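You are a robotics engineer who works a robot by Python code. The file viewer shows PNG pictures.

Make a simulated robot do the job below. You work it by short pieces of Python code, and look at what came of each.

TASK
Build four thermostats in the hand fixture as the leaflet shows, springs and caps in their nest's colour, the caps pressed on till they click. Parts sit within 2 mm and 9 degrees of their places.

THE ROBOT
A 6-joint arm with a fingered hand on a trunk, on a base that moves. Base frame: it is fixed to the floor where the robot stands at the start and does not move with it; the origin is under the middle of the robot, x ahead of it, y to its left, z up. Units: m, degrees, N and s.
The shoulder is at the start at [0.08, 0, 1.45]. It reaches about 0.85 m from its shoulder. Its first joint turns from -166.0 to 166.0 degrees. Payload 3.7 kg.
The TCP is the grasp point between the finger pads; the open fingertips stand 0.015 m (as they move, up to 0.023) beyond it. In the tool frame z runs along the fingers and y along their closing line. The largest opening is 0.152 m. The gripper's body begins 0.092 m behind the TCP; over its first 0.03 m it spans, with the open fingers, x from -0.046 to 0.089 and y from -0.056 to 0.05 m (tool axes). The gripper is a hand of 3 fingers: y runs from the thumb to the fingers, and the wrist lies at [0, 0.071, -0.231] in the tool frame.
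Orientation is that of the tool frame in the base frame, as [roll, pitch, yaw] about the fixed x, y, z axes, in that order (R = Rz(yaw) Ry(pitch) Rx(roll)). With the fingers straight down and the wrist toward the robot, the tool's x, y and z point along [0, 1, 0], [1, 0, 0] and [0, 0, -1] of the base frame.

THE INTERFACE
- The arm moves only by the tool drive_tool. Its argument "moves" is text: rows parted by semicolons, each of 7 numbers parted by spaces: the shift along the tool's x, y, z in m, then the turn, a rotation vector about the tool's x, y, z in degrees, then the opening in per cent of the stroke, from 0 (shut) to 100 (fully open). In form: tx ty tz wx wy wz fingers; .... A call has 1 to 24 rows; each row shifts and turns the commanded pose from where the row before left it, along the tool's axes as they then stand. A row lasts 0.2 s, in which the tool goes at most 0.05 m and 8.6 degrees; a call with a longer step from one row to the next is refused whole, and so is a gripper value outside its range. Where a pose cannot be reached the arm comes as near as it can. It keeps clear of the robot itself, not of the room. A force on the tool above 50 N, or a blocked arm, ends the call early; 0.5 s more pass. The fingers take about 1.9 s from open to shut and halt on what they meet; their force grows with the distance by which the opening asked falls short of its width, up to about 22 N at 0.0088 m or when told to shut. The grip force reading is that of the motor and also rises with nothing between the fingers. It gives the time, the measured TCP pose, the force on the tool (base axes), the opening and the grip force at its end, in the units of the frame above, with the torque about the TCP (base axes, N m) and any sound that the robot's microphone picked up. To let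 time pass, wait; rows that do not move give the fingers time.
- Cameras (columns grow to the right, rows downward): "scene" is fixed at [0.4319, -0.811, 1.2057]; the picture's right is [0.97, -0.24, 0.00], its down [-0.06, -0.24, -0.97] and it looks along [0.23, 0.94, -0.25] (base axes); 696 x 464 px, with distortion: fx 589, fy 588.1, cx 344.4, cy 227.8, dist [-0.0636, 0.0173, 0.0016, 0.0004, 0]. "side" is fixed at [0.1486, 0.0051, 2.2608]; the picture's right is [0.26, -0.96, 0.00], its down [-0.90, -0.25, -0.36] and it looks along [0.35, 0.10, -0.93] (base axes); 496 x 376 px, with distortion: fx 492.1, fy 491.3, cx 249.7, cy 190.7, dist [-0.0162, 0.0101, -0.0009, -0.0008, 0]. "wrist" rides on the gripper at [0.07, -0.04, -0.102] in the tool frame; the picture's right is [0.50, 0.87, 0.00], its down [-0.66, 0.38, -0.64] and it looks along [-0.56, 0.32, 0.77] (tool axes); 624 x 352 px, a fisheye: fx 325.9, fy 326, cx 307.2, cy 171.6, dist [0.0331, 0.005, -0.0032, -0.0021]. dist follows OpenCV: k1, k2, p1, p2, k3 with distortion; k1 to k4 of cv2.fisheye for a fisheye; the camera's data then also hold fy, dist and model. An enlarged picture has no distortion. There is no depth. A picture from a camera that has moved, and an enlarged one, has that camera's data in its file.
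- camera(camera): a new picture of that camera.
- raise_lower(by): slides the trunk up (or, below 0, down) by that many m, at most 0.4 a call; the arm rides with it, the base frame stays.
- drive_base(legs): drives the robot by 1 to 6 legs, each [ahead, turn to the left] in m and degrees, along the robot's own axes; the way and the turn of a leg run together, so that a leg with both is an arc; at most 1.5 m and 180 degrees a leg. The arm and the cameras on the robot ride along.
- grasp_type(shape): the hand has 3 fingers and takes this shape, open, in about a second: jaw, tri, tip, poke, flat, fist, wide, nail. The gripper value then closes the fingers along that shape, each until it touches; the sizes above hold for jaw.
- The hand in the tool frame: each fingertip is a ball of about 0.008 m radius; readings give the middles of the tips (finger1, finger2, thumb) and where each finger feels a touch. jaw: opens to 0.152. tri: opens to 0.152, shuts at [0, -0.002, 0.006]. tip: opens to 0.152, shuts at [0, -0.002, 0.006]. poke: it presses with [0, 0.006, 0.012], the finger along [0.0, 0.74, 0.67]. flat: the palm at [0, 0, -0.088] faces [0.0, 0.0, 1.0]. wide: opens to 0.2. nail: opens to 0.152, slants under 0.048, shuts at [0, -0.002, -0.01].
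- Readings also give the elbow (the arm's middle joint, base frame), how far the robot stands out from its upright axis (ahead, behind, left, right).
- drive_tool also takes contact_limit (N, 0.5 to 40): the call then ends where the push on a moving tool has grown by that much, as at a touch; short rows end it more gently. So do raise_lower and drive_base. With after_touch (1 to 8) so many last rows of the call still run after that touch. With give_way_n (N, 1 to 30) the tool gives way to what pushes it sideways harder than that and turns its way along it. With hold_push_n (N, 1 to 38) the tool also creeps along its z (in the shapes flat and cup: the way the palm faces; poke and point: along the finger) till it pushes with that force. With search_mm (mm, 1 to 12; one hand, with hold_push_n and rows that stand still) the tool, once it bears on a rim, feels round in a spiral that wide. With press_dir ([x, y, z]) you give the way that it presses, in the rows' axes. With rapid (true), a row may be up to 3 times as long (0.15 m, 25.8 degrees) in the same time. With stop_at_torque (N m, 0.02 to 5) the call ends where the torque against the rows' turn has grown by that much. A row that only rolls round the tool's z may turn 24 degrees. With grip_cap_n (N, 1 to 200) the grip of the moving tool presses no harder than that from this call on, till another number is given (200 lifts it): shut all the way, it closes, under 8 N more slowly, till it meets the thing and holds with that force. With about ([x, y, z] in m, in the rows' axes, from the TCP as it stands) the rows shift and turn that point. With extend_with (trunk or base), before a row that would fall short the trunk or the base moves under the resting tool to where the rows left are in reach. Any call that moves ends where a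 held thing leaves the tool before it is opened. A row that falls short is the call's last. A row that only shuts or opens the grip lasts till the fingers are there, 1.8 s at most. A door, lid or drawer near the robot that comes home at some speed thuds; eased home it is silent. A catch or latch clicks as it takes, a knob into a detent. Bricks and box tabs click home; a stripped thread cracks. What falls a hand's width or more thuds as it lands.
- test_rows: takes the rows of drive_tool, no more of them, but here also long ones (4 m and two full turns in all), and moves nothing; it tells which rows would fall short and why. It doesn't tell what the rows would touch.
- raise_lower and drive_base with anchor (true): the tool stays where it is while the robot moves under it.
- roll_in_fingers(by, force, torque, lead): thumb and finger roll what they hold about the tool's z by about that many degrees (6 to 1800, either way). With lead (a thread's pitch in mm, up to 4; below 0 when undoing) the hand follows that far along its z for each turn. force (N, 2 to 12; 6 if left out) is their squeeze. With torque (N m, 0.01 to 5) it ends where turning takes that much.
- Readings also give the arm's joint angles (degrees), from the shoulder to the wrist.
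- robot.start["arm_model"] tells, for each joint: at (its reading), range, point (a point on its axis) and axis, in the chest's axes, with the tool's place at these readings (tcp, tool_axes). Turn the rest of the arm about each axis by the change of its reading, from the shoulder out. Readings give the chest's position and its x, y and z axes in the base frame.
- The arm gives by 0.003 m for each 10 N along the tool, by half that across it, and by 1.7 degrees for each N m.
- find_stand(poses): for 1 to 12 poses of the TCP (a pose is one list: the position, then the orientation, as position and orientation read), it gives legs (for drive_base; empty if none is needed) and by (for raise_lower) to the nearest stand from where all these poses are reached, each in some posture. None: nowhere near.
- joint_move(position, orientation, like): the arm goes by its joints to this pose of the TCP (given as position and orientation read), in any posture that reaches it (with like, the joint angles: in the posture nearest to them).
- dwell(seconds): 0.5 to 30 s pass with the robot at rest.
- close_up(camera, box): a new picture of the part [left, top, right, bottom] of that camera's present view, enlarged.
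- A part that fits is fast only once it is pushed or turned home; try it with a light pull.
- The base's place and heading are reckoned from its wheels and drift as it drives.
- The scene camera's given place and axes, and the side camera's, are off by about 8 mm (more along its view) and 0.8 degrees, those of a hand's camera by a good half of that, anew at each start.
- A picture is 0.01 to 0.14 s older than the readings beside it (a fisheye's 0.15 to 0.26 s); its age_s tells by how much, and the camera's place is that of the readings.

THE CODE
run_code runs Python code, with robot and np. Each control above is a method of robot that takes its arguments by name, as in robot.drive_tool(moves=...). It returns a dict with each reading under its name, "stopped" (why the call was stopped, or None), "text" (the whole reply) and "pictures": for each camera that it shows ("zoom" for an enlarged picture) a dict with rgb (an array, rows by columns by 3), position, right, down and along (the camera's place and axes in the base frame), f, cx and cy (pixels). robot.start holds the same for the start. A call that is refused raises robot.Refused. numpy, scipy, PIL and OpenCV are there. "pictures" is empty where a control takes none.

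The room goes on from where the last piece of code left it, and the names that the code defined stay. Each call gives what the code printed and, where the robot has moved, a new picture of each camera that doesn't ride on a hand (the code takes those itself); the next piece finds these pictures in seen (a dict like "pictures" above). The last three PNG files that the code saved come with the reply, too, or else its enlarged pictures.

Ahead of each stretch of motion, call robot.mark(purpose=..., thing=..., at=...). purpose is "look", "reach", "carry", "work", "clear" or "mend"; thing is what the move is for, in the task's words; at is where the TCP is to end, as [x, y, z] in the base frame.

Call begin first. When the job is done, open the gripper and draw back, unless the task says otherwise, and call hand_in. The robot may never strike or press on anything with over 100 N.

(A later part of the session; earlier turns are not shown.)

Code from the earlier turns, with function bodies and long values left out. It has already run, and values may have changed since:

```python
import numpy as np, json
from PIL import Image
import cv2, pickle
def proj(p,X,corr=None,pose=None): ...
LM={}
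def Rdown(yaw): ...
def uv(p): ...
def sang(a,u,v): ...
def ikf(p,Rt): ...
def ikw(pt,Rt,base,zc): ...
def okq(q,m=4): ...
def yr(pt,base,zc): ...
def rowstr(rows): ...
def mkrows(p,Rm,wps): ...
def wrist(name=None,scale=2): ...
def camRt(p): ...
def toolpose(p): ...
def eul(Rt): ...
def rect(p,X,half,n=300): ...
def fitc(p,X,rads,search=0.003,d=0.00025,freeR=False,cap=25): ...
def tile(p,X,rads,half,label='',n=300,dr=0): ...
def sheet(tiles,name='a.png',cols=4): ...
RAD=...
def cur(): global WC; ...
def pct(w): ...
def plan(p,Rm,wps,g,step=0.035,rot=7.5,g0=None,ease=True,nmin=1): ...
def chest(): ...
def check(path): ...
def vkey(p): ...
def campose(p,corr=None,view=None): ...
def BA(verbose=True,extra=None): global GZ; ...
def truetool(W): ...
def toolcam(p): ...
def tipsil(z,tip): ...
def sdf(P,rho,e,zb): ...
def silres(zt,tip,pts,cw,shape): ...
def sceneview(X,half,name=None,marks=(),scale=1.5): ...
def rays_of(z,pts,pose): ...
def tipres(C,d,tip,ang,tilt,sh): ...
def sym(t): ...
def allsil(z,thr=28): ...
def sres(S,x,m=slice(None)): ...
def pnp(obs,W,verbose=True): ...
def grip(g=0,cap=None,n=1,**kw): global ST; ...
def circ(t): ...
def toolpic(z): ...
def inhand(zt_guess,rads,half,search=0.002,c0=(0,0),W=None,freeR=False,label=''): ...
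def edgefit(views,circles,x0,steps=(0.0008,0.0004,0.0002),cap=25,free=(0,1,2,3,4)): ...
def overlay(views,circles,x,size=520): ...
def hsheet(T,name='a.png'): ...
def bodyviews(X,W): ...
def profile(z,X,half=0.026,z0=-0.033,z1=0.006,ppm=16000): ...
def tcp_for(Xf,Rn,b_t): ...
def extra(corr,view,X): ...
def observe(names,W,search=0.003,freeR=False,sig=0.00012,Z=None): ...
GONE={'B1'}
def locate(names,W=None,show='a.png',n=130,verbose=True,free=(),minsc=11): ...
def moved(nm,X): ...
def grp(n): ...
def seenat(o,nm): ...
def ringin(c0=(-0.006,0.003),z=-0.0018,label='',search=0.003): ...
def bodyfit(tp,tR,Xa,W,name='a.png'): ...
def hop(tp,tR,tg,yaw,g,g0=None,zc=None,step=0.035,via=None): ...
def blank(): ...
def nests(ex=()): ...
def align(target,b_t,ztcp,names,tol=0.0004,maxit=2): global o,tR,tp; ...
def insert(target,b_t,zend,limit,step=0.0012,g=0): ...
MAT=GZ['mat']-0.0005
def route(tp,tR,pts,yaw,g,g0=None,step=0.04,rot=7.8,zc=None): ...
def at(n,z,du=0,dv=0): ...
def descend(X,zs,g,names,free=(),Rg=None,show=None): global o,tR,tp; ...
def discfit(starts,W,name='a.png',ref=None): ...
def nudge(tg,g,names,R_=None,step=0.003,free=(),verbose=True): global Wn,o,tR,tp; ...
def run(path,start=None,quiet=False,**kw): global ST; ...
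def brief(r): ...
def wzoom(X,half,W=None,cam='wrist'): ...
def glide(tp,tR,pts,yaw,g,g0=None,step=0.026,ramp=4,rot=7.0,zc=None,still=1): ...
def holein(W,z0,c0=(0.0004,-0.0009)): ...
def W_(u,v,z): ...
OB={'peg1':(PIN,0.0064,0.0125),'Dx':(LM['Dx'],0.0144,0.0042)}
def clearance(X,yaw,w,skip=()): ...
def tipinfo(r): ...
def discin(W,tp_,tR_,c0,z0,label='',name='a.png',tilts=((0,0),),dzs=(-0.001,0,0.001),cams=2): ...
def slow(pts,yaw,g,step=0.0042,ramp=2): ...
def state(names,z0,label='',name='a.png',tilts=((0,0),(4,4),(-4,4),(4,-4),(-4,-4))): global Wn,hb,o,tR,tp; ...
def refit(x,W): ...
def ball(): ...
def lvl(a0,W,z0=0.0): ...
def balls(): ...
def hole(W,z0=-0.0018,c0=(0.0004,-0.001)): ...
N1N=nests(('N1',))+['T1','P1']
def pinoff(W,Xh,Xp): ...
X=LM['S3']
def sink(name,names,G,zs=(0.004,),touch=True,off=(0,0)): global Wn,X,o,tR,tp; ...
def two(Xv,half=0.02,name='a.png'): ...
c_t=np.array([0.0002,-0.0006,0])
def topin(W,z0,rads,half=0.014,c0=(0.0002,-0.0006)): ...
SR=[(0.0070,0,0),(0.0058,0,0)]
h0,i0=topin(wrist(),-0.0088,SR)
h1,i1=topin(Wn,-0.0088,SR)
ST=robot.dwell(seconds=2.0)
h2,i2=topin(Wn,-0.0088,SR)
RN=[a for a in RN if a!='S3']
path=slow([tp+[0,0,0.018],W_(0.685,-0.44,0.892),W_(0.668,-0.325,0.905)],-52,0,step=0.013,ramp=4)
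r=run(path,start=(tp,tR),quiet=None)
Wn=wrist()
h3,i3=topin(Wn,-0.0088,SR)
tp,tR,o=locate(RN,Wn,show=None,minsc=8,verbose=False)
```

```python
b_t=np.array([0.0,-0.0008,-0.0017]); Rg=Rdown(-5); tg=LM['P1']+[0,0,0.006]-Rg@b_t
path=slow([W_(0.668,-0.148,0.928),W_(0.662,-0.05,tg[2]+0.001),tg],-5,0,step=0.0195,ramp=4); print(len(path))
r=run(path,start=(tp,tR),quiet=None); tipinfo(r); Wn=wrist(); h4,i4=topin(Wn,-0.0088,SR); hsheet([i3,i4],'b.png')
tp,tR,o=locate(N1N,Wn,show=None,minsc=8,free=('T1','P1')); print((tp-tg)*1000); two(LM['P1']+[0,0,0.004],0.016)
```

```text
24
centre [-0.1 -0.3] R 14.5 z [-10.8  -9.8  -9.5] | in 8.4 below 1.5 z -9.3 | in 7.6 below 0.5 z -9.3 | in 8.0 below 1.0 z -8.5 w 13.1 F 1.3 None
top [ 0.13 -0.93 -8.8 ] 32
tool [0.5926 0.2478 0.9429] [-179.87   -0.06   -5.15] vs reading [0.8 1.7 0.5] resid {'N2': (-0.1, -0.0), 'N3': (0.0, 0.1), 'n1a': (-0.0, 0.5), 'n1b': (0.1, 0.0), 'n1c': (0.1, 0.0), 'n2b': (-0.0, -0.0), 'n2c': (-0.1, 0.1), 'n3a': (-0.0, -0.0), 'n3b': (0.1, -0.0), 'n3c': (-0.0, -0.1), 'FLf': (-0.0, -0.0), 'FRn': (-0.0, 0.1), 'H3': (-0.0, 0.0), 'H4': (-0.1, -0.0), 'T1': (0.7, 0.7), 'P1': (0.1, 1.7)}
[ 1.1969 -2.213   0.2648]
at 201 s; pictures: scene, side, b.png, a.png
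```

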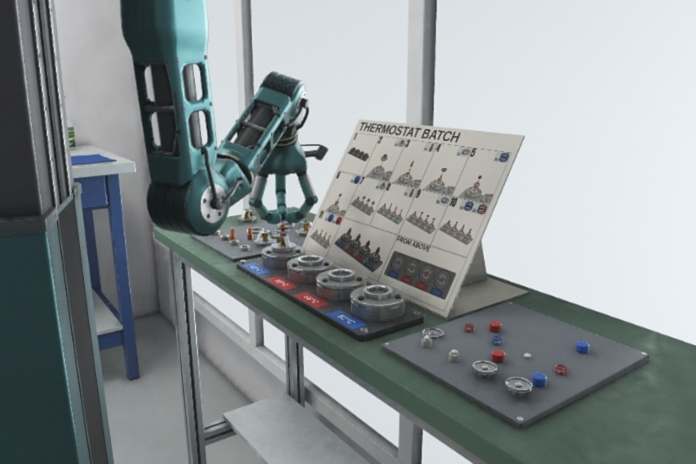

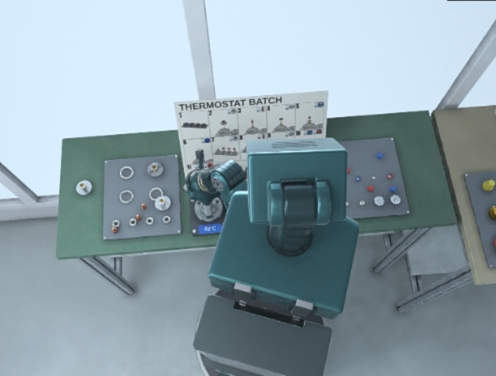

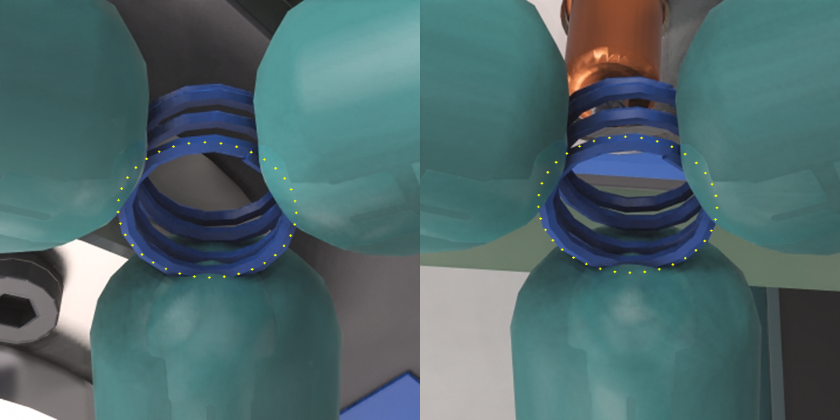

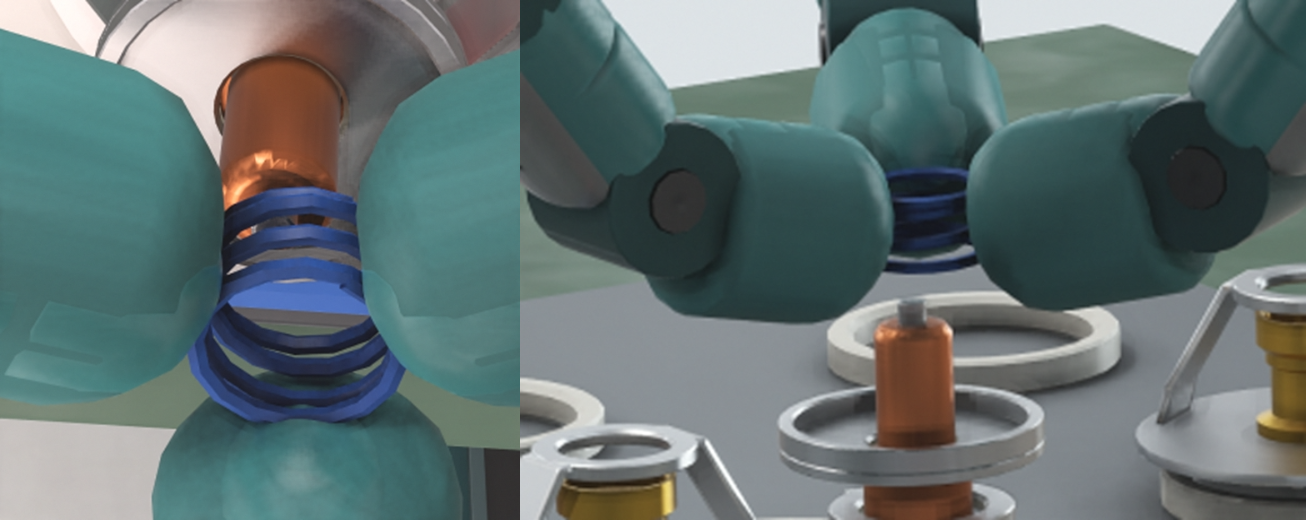

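```python
e=np.array([-0.0013,0.0018,0])
r=run([(tp+e*f+[0,0,dz],tR,0) for f,dz in ((0.5,-0.0015),(1,-0.004),(1,-0.006),(1,-0.006))],start=(tp,tR),quiet=None); tipinfo(r); Wn=wrist(); h5,i5=topin(Wn,-0.0088,SR)
tp,tR,o=locate(N1N,Wn,show=None,minsc=8,free=('T1','P1'),verbose=False); print((tp+tR@b_t-LM['P1'])*1000); two(LM['P1']+[0,0,0.0],0.016)
```

```text
centre [-0.1 -0.3] R 14.5 z [-10.8  -9.8  -9.5] | in 8.3 below 0.6 z -10.2 | in 7.2 below 0.9 z -8.9 | in 8.1 below 0.7 z -8.8 w 13.2 F 1.4 None
top [ 0.08 -0.78 -8.8 ] 29
[-0.4777  0.6022  0.692 ]
at 202 s; pictures: scene, side, a.png
```

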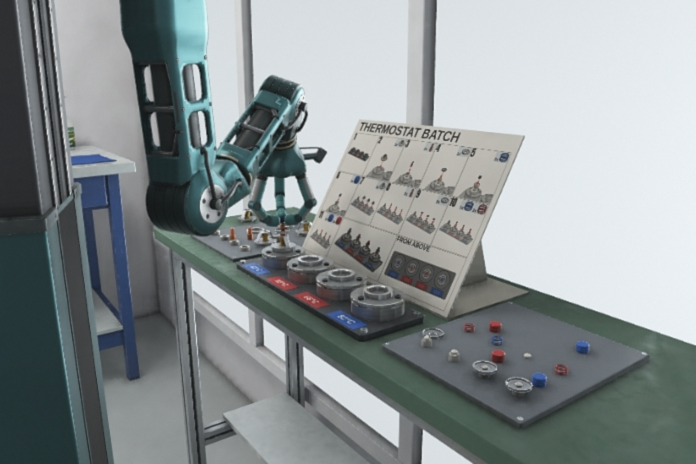

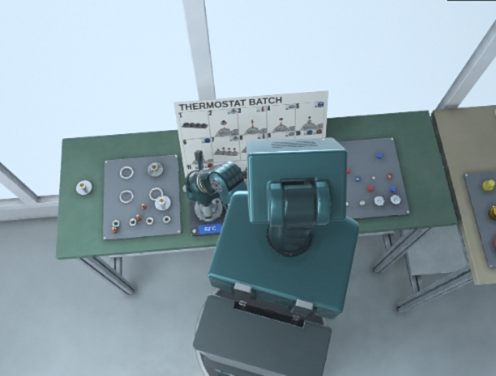

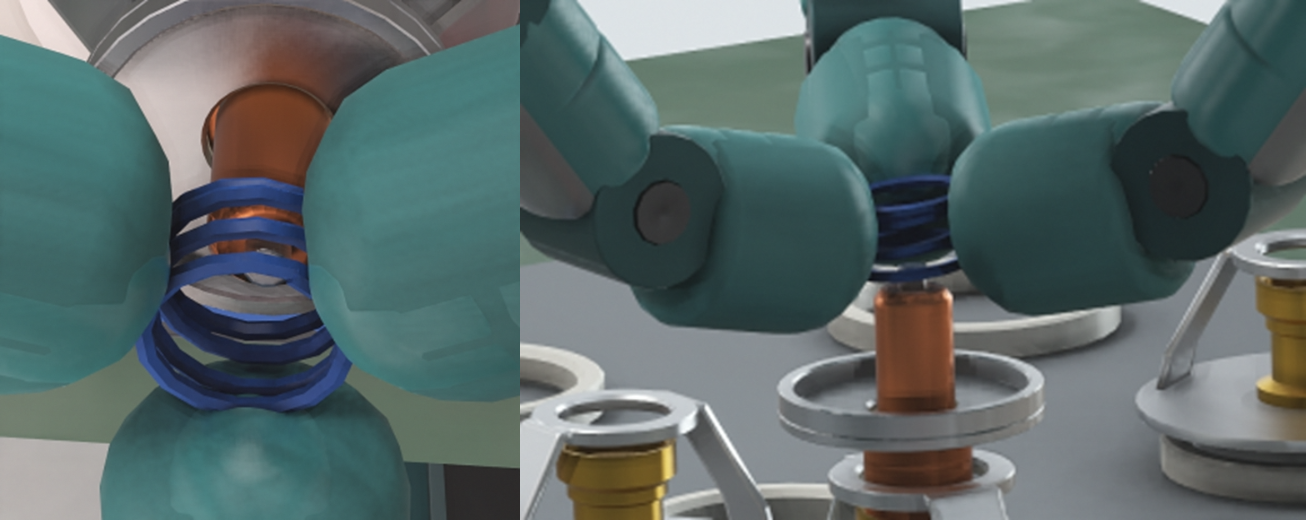

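```python
e=np.array([0.0002,-0.0006,0]); D_=tp[2]-(LM['T1'][2]+0.0103); print(D_)
zs=[0.0012,0.0028,0.005,0.0075,0.010,D_-0.0006,D_]
r=run([(tp+e-[0,0,dz],tR,0) for dz in zs],start=(tp,tR),contact_limit=2.0,quiet=None); tipinfo(r); print(r['contact_force'])
Wn=wrist(); tp,tR,o=locate(N1N,Wn,show=None,minsc=8,free=('T1','P1'),verbose=False); print('tcp over ring',(tp+tR@c_t-LM['T1'])*1000); two(LM['T1']+[0,0,0.014],0.018,'b.png')
if r['stopped'] is None:
    GK=pct(0.025); robot.mark(purpose='clear',thing='blue spring (first)',at=list(tp+[0,0,0.02]))
    r=run([(tp,tR,GK)]*2+[(tp+[0,0,dz],tR,GK) for dz in (0.003,0.011,0.020)],start=(tp,tR),quiet=None); Wn=wrist(); tp,tR,o=locate(N1N,Wn,show=None,minsc=8,free=('T1','P1'),verbose=False)
    zc_=wzoom(LM['T1']+[0,0,0.012],0.022,cam='scene'); Image.fromarray(profile(zc_,LM['T1'],half=0.02,z0=-0.008,z1=0.028)).save('a.png')
for k in ('CB1','CB2'):
    lo,hi=yr(np.r_[LM[k][:2],MAT],*chest()); print(k,(lo,hi),[(y,round(clearance(LM[k],y,0.024,(k,))[0]*1000)) for y in range(lo,hi+1,5)])
```

```text
0.012089882482843262
centre [-0.1 -0.3] R 14.5 z [-10.8  -9.8  -9.5] | in 7.6 below 2.2 z -8.6 | in 7.6 below 0.6 z -9.2 | in 7.4 below 0.6 z -8.9 w 13.1 F 1.9 None
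[-0.1, 0.5, 0.3]
tcp over ring [-0.0097 -1.1545 10.4528]
CB1 (-100, -30) [(-100, 11), (-95, 14), (-90, 18), (-85, 22), (-80, 26), (-75, 30), (-70, 34), (-65, 30), (-60, 26), (-55, 22), (-50, 19), (-45, 16), (-40, 15), (-35, 14), (-30, 14)]
CB2 (-115, 20) [(-115, -15), (-110, -12), (-105, -9), (-100, -6), (-95, -4), (-90, -2), (-85, -5), (-80, -9), (-75, -13), (-70, -17), (-65, -15), (-60, -12), (-55, -10), (-50, -7), (-45, -4), (-40, -7), (-35, -10), (-30, -13), (-25, -16), (-20, -19), (-15, -22), (-10, -24), (-5, -21), (0, -18), (5, -15), (10, -12), (15, -9), (20, -6)]
at 206 s; pictures: scene, side, b.png, a.png
```

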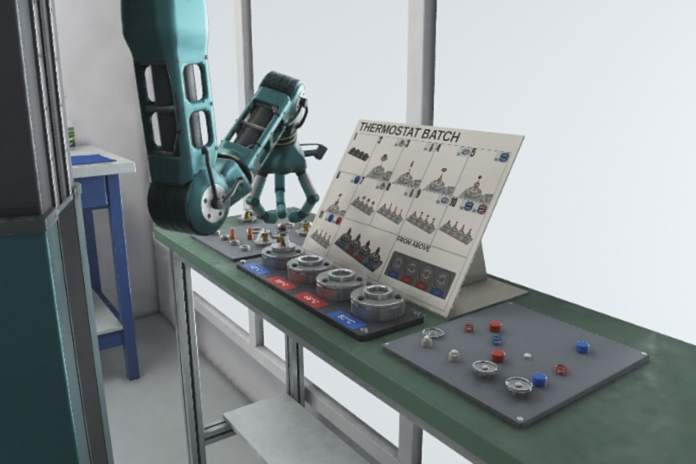

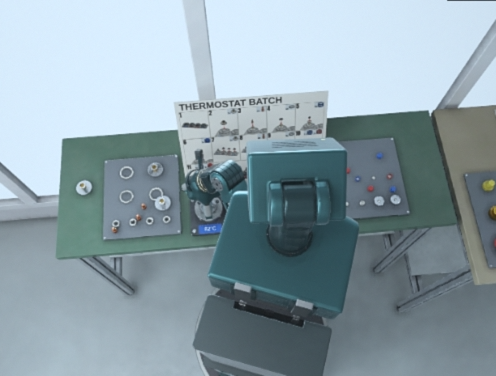

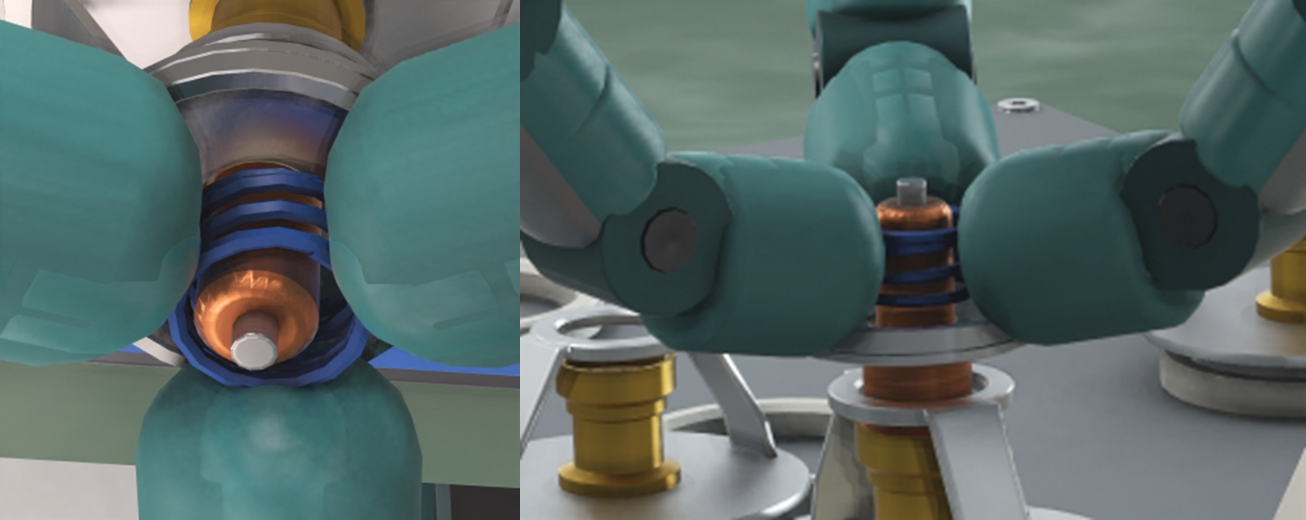

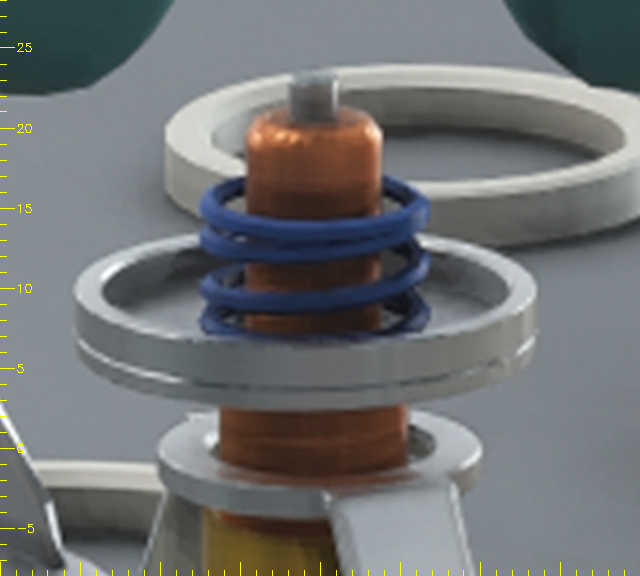

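```python
GK=pct(0.025); X=LM['CB1']; Rg=Rdown(-65); tg=np.r_[(X-Rg@c_t)[:2],MAT+0.0175]
path,bad=glide(tp,tR,[at('N1',0.948,0,-0.03),at('N2',0.935,0.005),at('N4',0.915,0.015),W_(0.69,-0.41,0.897),W_(0.755,-0.50,0.887),tg],-65,GK,step=0.04,ramp=2,still=2); print(len(path)); assert not bad
robot.mark(purpose='reach',thing='blue cap (first)',at=list(np.r_[tg[:2],MAT]))
r=run(path,start=(tp,tR),quiet=None); tipinfo(r); Wn=wrist(); tp,tR,o=locate(RN,Wn,show='c.png',minsc=8,free=('CB1',)); print((tp-tg)*1000,(LM['CB1'][2]-MAT)*1000); two(X,0.025)
```

```text
20
centre [ 0.3 -0.6] R 20.6 z [ -9.6  -9.9 -10.7] w 24.2 F 0.1 None
tool [ 0.9053 -0.2087  0.8769] [179.64   0.04 -65.06] vs reading [-0.4  2.   1.4] resid {'S2': (0.5, -0.3), 'CR1': (-0.0, 0.1), 'CR2': (-0.5, 0.1), 'CB1': (-0.6, -0.4), 'mRnl': (-0.1, 0.1), 'mRnr': (0.1, 0.0), 'FRf': (0.3, -0.2)}
[-0.1835  2.664   1.3098] 10.11918001077472
at 211 s; pictures: scene, side, c.png, a.png
```

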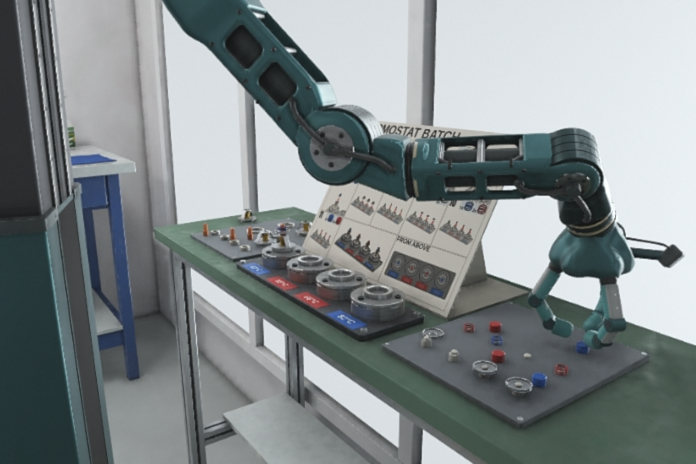

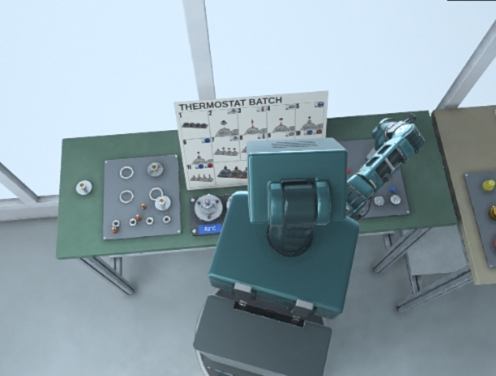

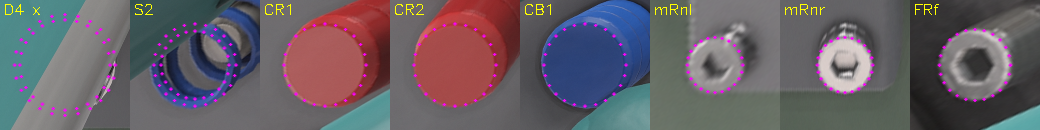

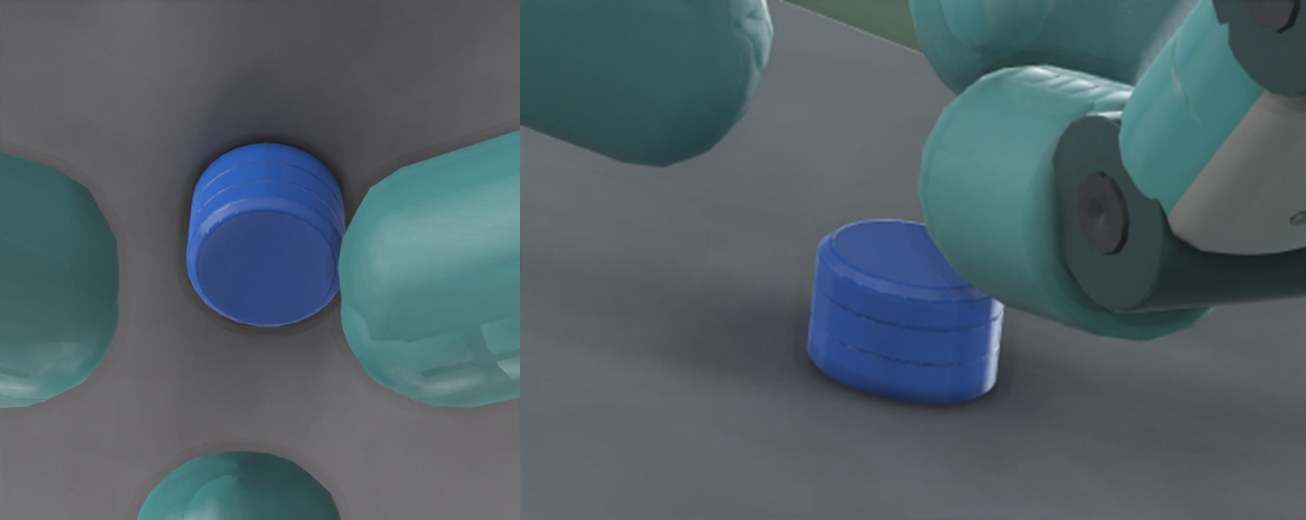

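```python
RAD['C']=[(0.0068,0.0001,0)]
sink('CB1',RN,GK); two(X)
```

```text
centre-part [-0.1311 -0.0765] over mat 5.0 [0.3, -0.2, 0.9]
centre [0.3 0.6] R 20.0 z [ -9.6  -9.9 -10.3] | in 0.9 below 8.0 z -1.6 | in 0.8 below 8.0 z -1.9 | in 1.4 below 8.6 z -1.7 w 24.7 F 0.0 None
centre-part [-0.0893 -0.3736] over mat -1.9 [-0.6, 0.3, 2.1]
at 213 s; pictures: scene, side, a.png
```

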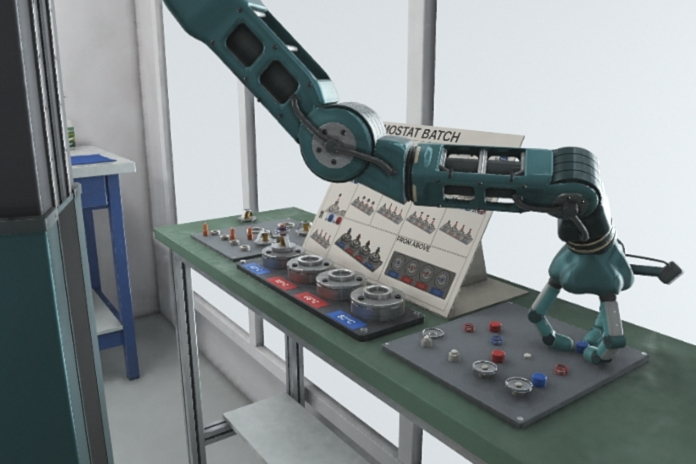

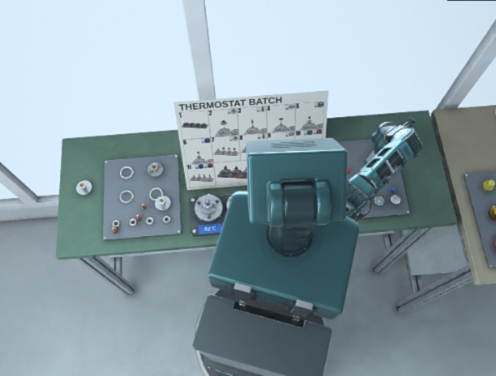

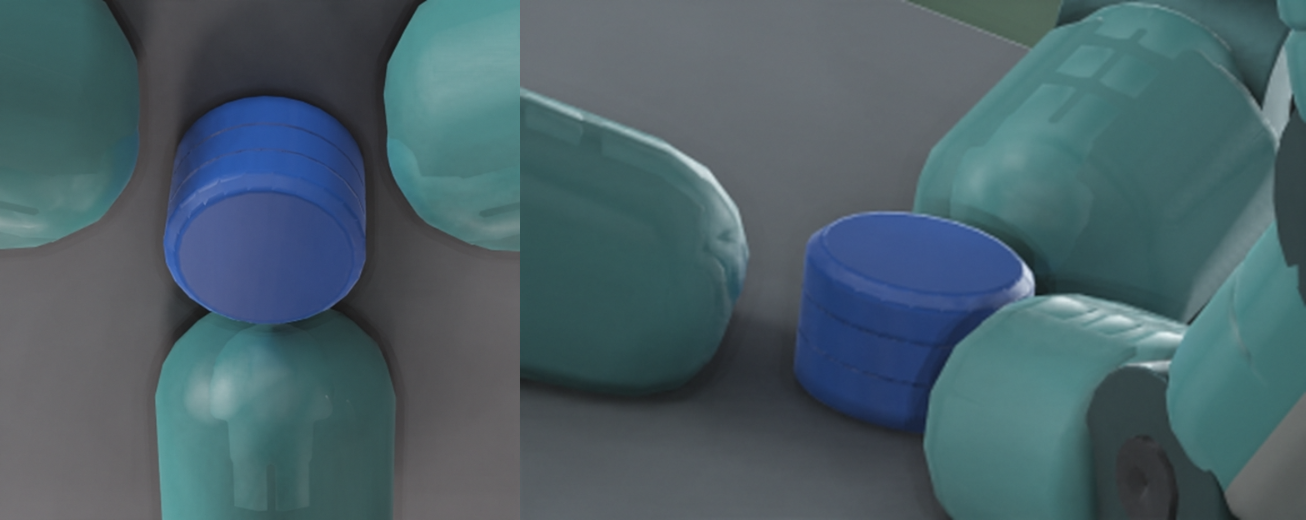

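```python
CR=[(0.0068,0,0)]; RN=[a for a in RN if a!='CB1']; GONE.add('CB1'); OB.pop('CB1')
robot.mark(purpose='work',thing='blue cap (first): grip',at=list(tp))
r=grip(0,2,n=3); tipinfo(r); h0,i0=topin(wrist(),-0.012,CR)
robot.mark(purpose='carry',thing='blue cap (first)',at=list(LM['T1']+[0,0,0.016]))
path=slow([tp+[0,0,0.008],W_(0.755,-0.485,MAT+0.016)],-65,0,step=0.006,ramp=2); print(len(path))
r=run(path,start=(tp,tR),quiet=None); tipinfo(r); Wn=wrist(); h1,i1=topin(Wn,-0.012,CR); hsheet([i0,i1],'b.png')
tp,tR,o=locate(RN,Wn,show=None,minsc=8,verbose=False); two(tp+[0,0,0.007])
```

```text
t: 213.8 | contact_force: [-0.9, -0.7, 2.0] | mean force: [-0.2, 0.05, 2.83] | grip_width: 0.0143 | grip_force: 1.9 | fingertips: [[0.0133, 0.007, -0.0099], [-0.0129, 0.007, -0.0099], [0.0003, -0.0152, -0.0104]] | touch: [[0.009, 0.0055, -0.0062], [-0.0103, 0.0052, -0.0068], [-0.0004, -0.0089, -0.0084]]
centre [ 0.2 -0.2] R 15.0 z [ -9.9  -9.9 -10.4] | in 4.6 below 3.7 z -6.2 | in 3.2 below 3.1 z -6.8 | in 6.3 below 2.0 z -8.4 w 14.3 F 1.9 None
top [  0.66  -0.62 -12.  ] 17
11
centre [-0.1 -0.1] R 15.1 z [ -9.9 -10.4 -10.4] | in 7.3 below 0.1 z -9.8 | in 8.3 below 0.3 z -10.1 | in 7.0 below 0.5 z -9.9 w 14.8 F 2.6 None
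top [  0.12  -0.57 -12.  ] 16
at 216 s; pictures: scene, side, b.png, a.png
```

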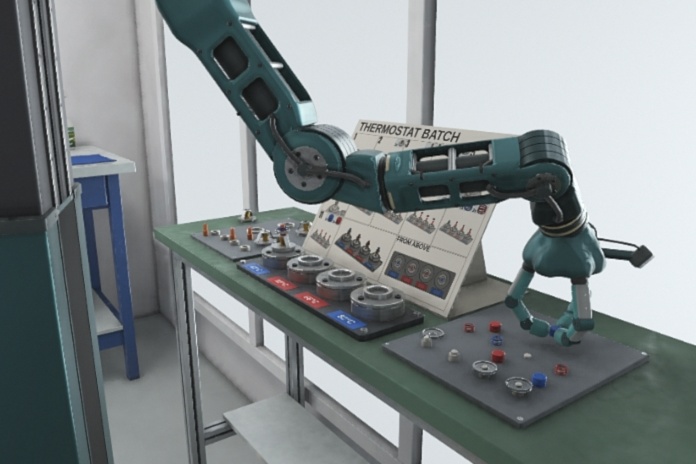

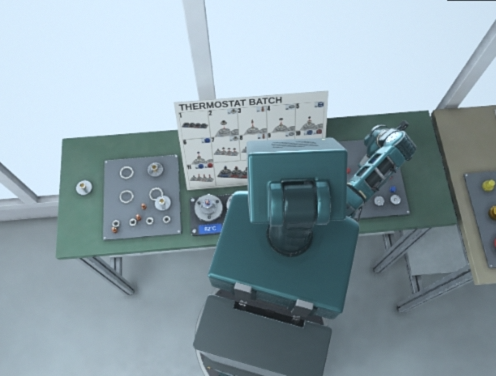

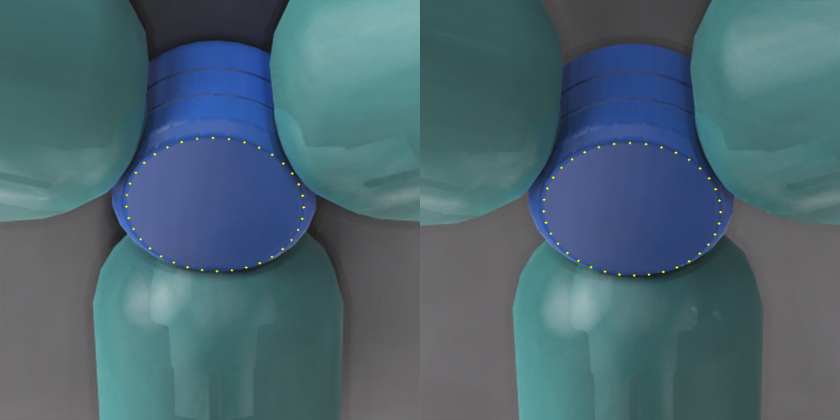

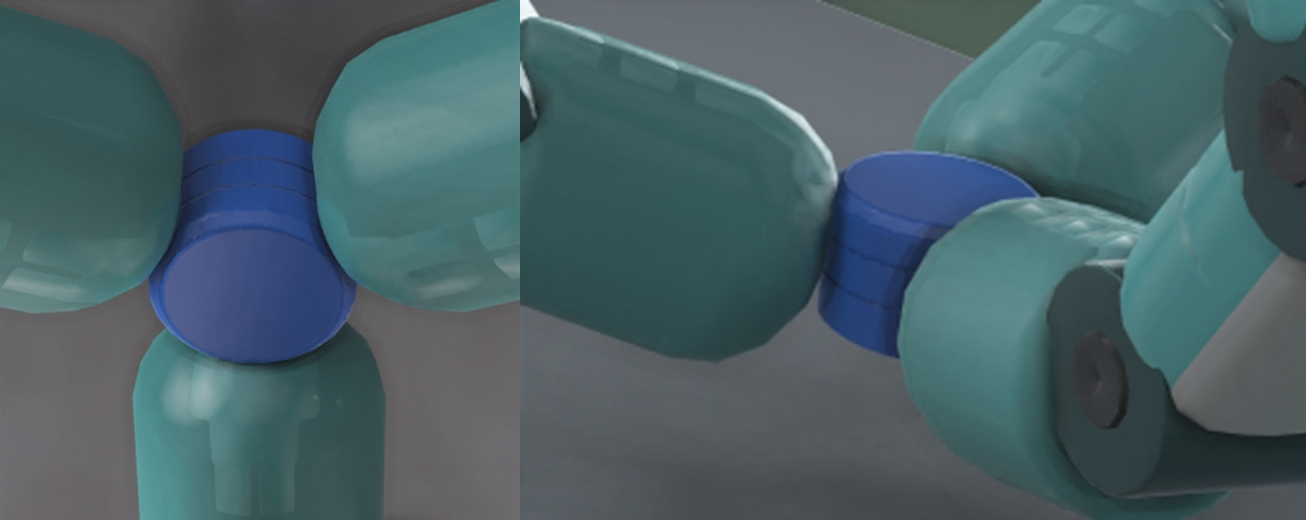

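```python
path=slow([W_(0.70,-0.42,0.893),W_(0.668,-0.325,0.905)],-52,0,step=0.018,ramp=3); print(len(path))
r=run(path,start=(tp,tR),quiet=None); tipinfo(r); Wn=wrist(); h2,i2=topin(Wn,-0.012,CR); tp,tR,o=locate(RN,Wn,show=None,minsc=8,verbose=False)
assert r['stopped'] is None and np.linalg.norm(h2-h1)<0.0007
b_t=np.array([0.0001,-0.0006,-0.0019]); Rg=Rdown(-5); tg=LM['P1']+[-0.0003,0,0.0055]-Rg@b_t
path=slow([W_(0.668,-0.148,0.928),W_(0.662,-0.05,tg[2]+0.001),tg],-5,0,step=0.0205,ramp=4); path+=[path[-1]]; print(len(path))
r=run(path,start=(tp,tR),quiet=None); tipinfo(r); Wn=wrist(); h3,i3=topin(Wn,-0.012,CR); hsheet([i1,i2,i3],'b.png')
tp,tR,o=locate(nests(('N1',)),Wn,show=None,minsc=8); print((tp-tg)*1000); two(LM['P1']+[0,0,0.004],0.016)
```

```text
15
centre [ 0. -0.] R 15.2 z [-10.2 -10.4 -10.4] | in 7.5 below 0.3 z -9.9 | in 8.0 below 0.1 z -10.3 | in 7.5 below 1.5 z -8.9 w 14.9 F 2.1 None
top [  0.01  -0.94 -12.  ] 18
25
centre [-0.4 -0.6] R 14.6 z [ -9.6  -9.9 -10.4] | in 7.4 below -0.6 z -10.2 | in 6.4 below -0.1 z -10.0 | in 7.1 below 1.1 z -9.3 w 14.5 F 1.7 None
top [  0.15  -1.25 -12.  ] 15
tool [0.5918 0.2492 0.9418] [179.79  -0.16  -5.03] vs reading [1.  0.7 0.2] resid {'N2': (-0.0, -0.0), 'N3': (-0.0, 0.1), 'n1b': (0.1, 0.0), 'n1c': (0.2, 0.0), 'n2b': (-0.0, -0.0), 'n2c': (-0.1, 0.1), 'n3a': (-0.0, -0.0), 'n3b': (0.1, -0.1), 'n3c': (-0.0, -0.1), 'FLf': (0.0, -0.0), 'FRn': (0.0, 0.1), 'H3': (-0.0, 0.0), 'H4': (-0.0, -0.0)}
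[ 0.7857 -1.0411 -0.0926]
at 226 s; pictures: scene, side, b.png, a.png
```

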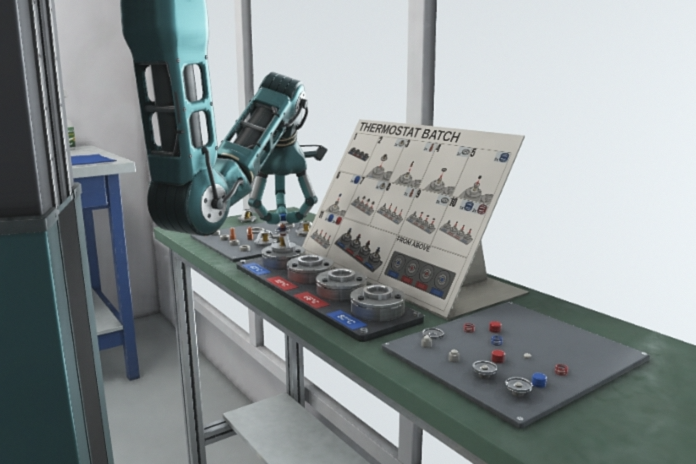

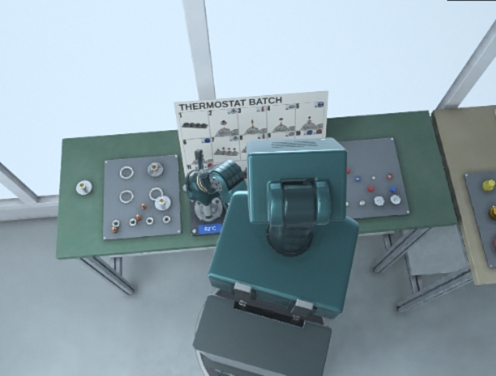

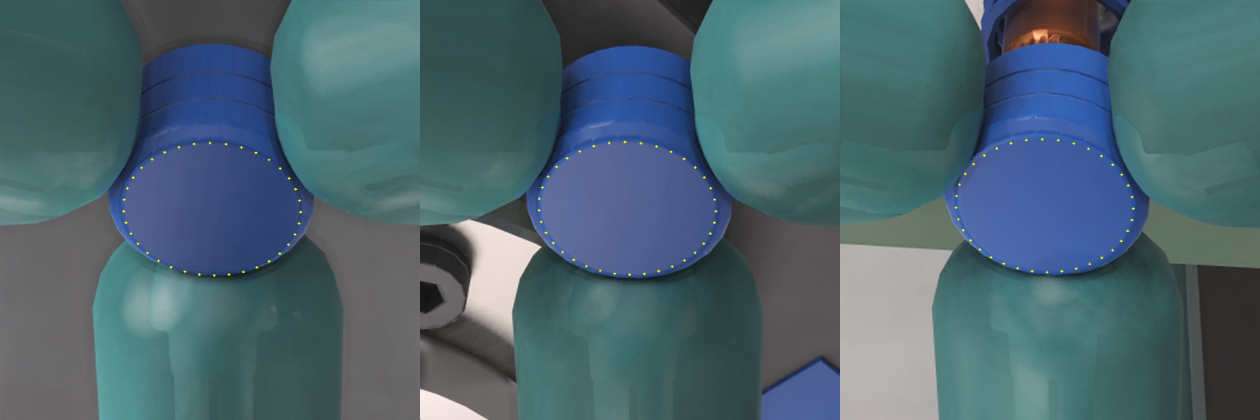

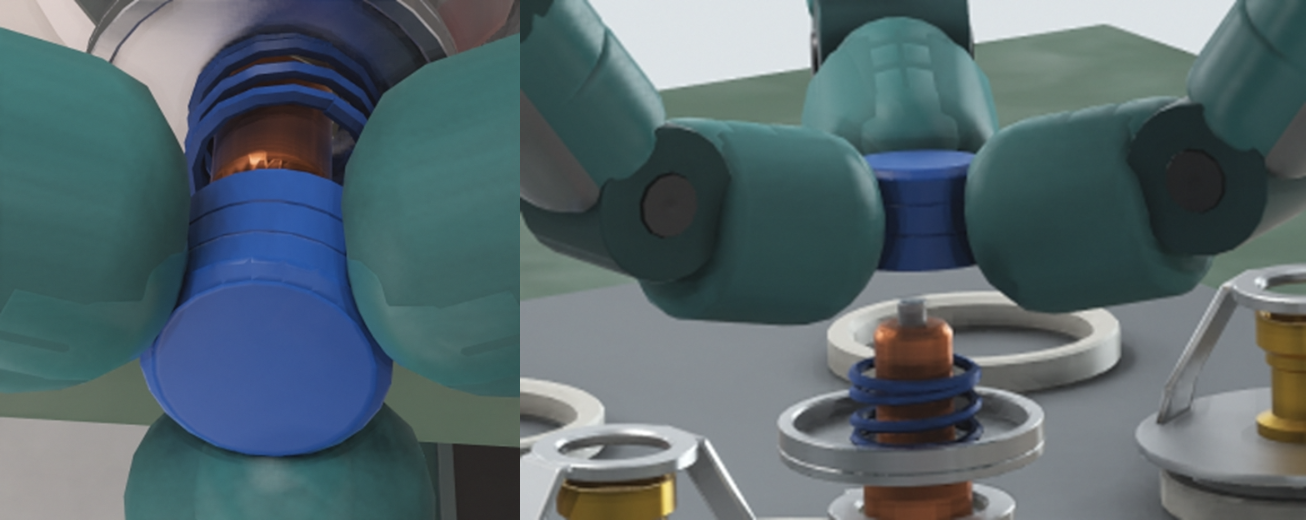

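```python
e=np.array([-0.0009,-0.0005,0])
r=run([(tp+e*f+[0,0,dz],tR,0) for f,dz in ((0.6,-0.0015),(1,-0.0035),(1,-0.0048),(1,-0.0048))],start=(tp,tR),quiet=None); tipinfo(r); Wn=wrist(); h4,i4=topin(Wn,-0.012,CR)
tp,tR,o=locate(nests(('N1',)),Wn,show=None,minsc=8,verbose=False); print((tp+tR@np.r_[h4[:2],-0.0019]-LM['P1'])*1000); two(LM['P1']+[0,0,0.0],0.016)
```

```text
centre [-0.4 -0.6] R 14.6 z [ -9.6  -9.9 -10.4] | in 7.2 below -0.5 z -10.1 | in 7.0 below -0.5 z -10.4 | in 8.1 below 1.3 z -9.1 w 14.5 F 1.9 None
top [  0.14  -1.25 -12.  ] 17
[-0.5365 -0.797   0.7973]
at 227 s; pictures: scene, side, a.png
```

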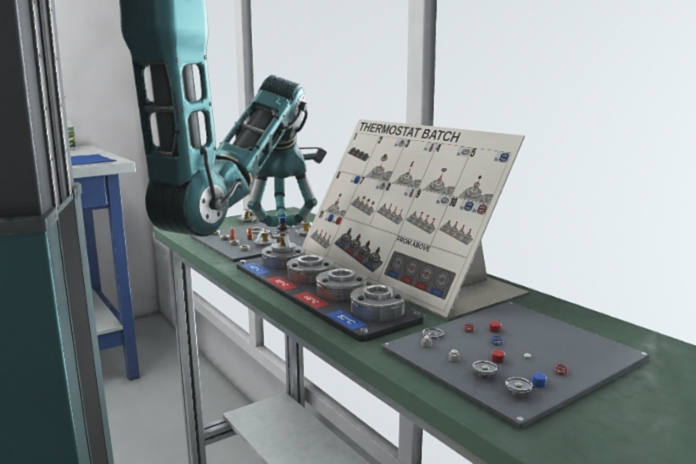

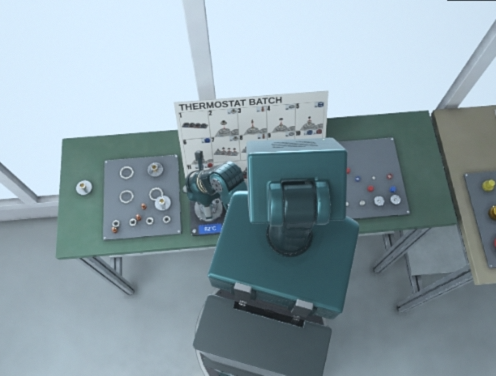

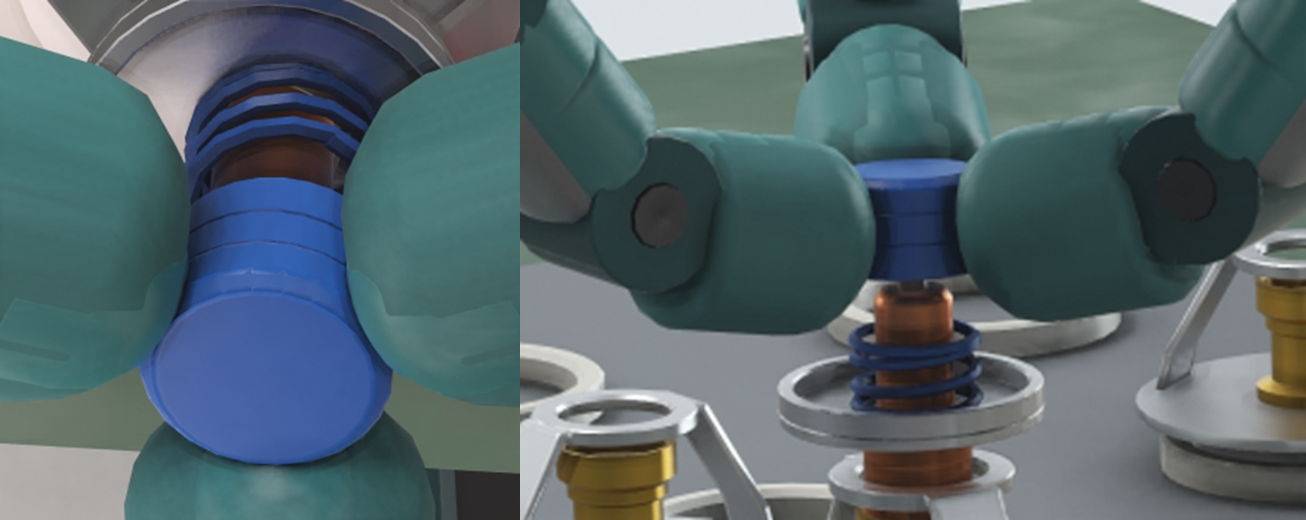

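```python
zs=[0.001,0.002,0.003,0.004,0.005,0.006,0.007,0.008,0.0088,0.0095]
r=run([(tp+[0.0001,0,-dz],tR,0) for dz in zs],start=(tp,tR),contact_limit=2.5); tipinfo(r)
Wn=wrist(); h5,i5=topin(Wn,-0.012,CR); tp,tR,o=locate(nests(('N1',)),Wn,show=None,minsc=8,verbose=False); print('tcp over ring',(tp-LM['T1'])*1000); two(LM['T1']+[0,0,0.018],0.016,'b.png')
zc_=wzoom(LM['T1']+[0,0,0.016],0.022,cam='scene'); Image.fromarray(profile(zc_,LM['T1'],half=0.02,z0=-0.002,z1=0.034)).save('a.png')
```

```text
t: 229.4 | contact_force: [0.6, -0.6, 1.8] | grip_width: 0.0145 | grip_force: 2.0 | fingertips: [[0.0125, 0.0063, -0.0096], [-0.0131, 0.0065, -0.0099], [0.0003, -0.0152, -0.0104]] | touch: [[0.0057, 0.004, -0.0111], [-0.0064, 0.0034, -0.0107], [-0.0013, -0.0081, -0.0103]] | heard: snap
centre [-0.4 -0.6] R 14.6 z [ -9.6  -9.9 -10.4] | in 7.2 below -1.5 z -11.1 | in 7.4 below -0.8 z -10.7 | in 7.3 below 0.1 z -10.3 w 14.5 F 2.0 None
top [ -1.15   0.09 -12.  ] 14
tcp over ring [-0.5036 -2.4355 14.7911]
at 229 s; pictures: scene, side, b.png, a.png
```

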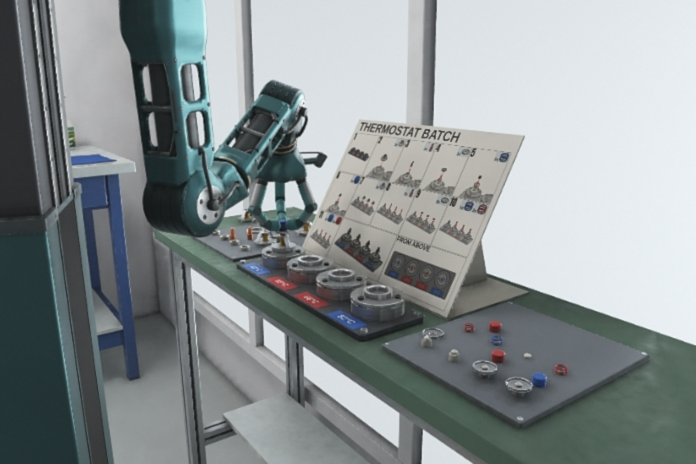

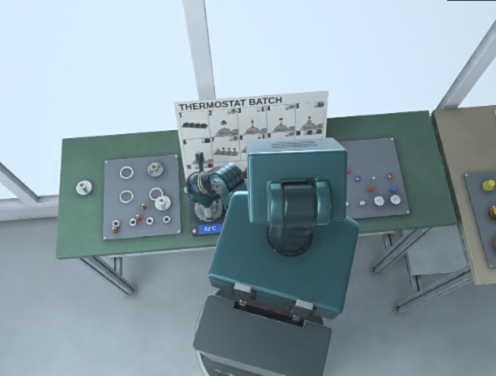

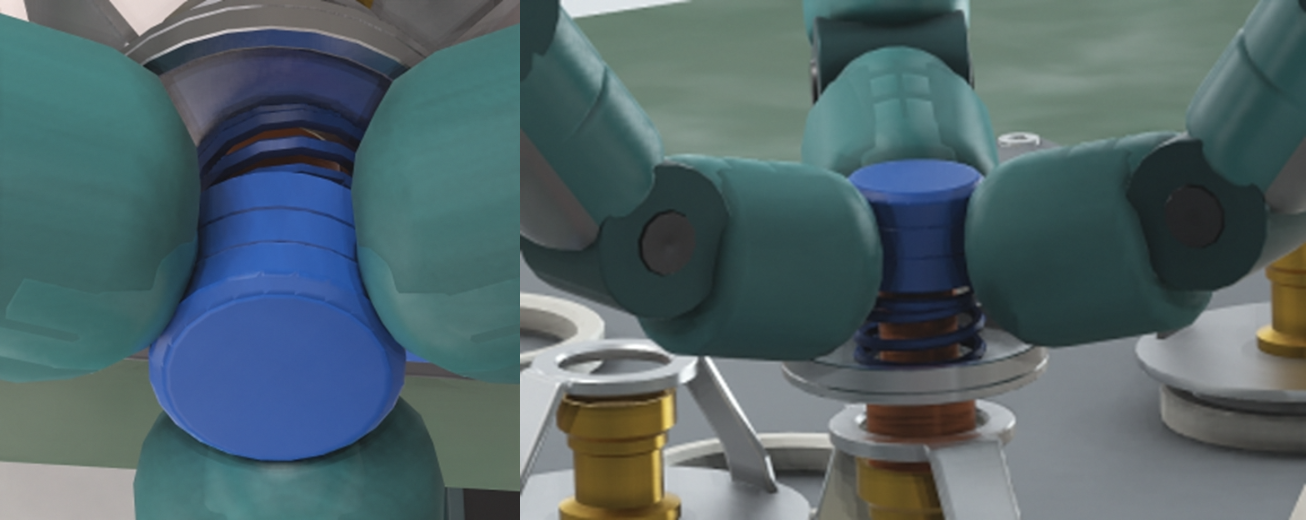

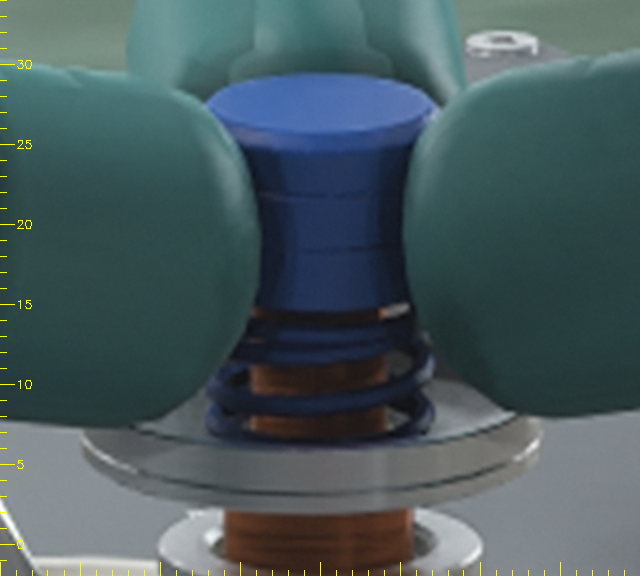

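```python
def prof(Tn,z=0.014): return profile(wzoom(LM[Tn]+[0,0,z],0.024,cam='scene'),LM[Tn],half=0.017,z0=-0.008,z1=0.034)
pa=prof('T1')
robot.mark(purpose='work',thing='blue cap (first): light pull',at=list(tp+[0,0,0.002]))
r=run([(tp+[0,0,dz],tR,0) for dz in (0.001,0.002,0.003,0.003)],start=(tp,tR)); tipinfo(r)
Wn=wrist(); h6,i6=topin(Wn,-0.012,CR); tp,tR,o=locate(nests(('N1',)),Wn,show=None,minsc=8,verbose=False); print('tcp over ring',(tp-LM['T1'])*1000)
pb=prof('T1'); hsheet([pa,pb])
```

```text
t: 230.3 | contact_force: [-0.1, -0.1, 0.9] | grip_width: 0.0144 | grip_force: 1.6 | fingertips: [[0.0125, 0.0063, -0.0096], [-0.0131, 0.0065, -0.0099], [0.0003, -0.0152, -0.0104]] | touch: [[0.0063, 0.0038, -0.0103], [-0.0074, 0.0029, -0.0101], [-0.0006, -0.007, -0.0097]]
centre [-0.4 -0.6] R 14.6 z [ -9.6  -9.9 -10.4] | in 6.7 below -0.7 z -10.3 | in 6.7 below -0.2 z -10.1 | in 8.2 below 0.7 z -9.7 w 14.4 F 1.6 None
top [ -0.75   0.01 -12.  ] 15
tcp over ring [-0.3623 -2.4424 14.936 ]
at 230 s; pictures: scene, side, a.png
```

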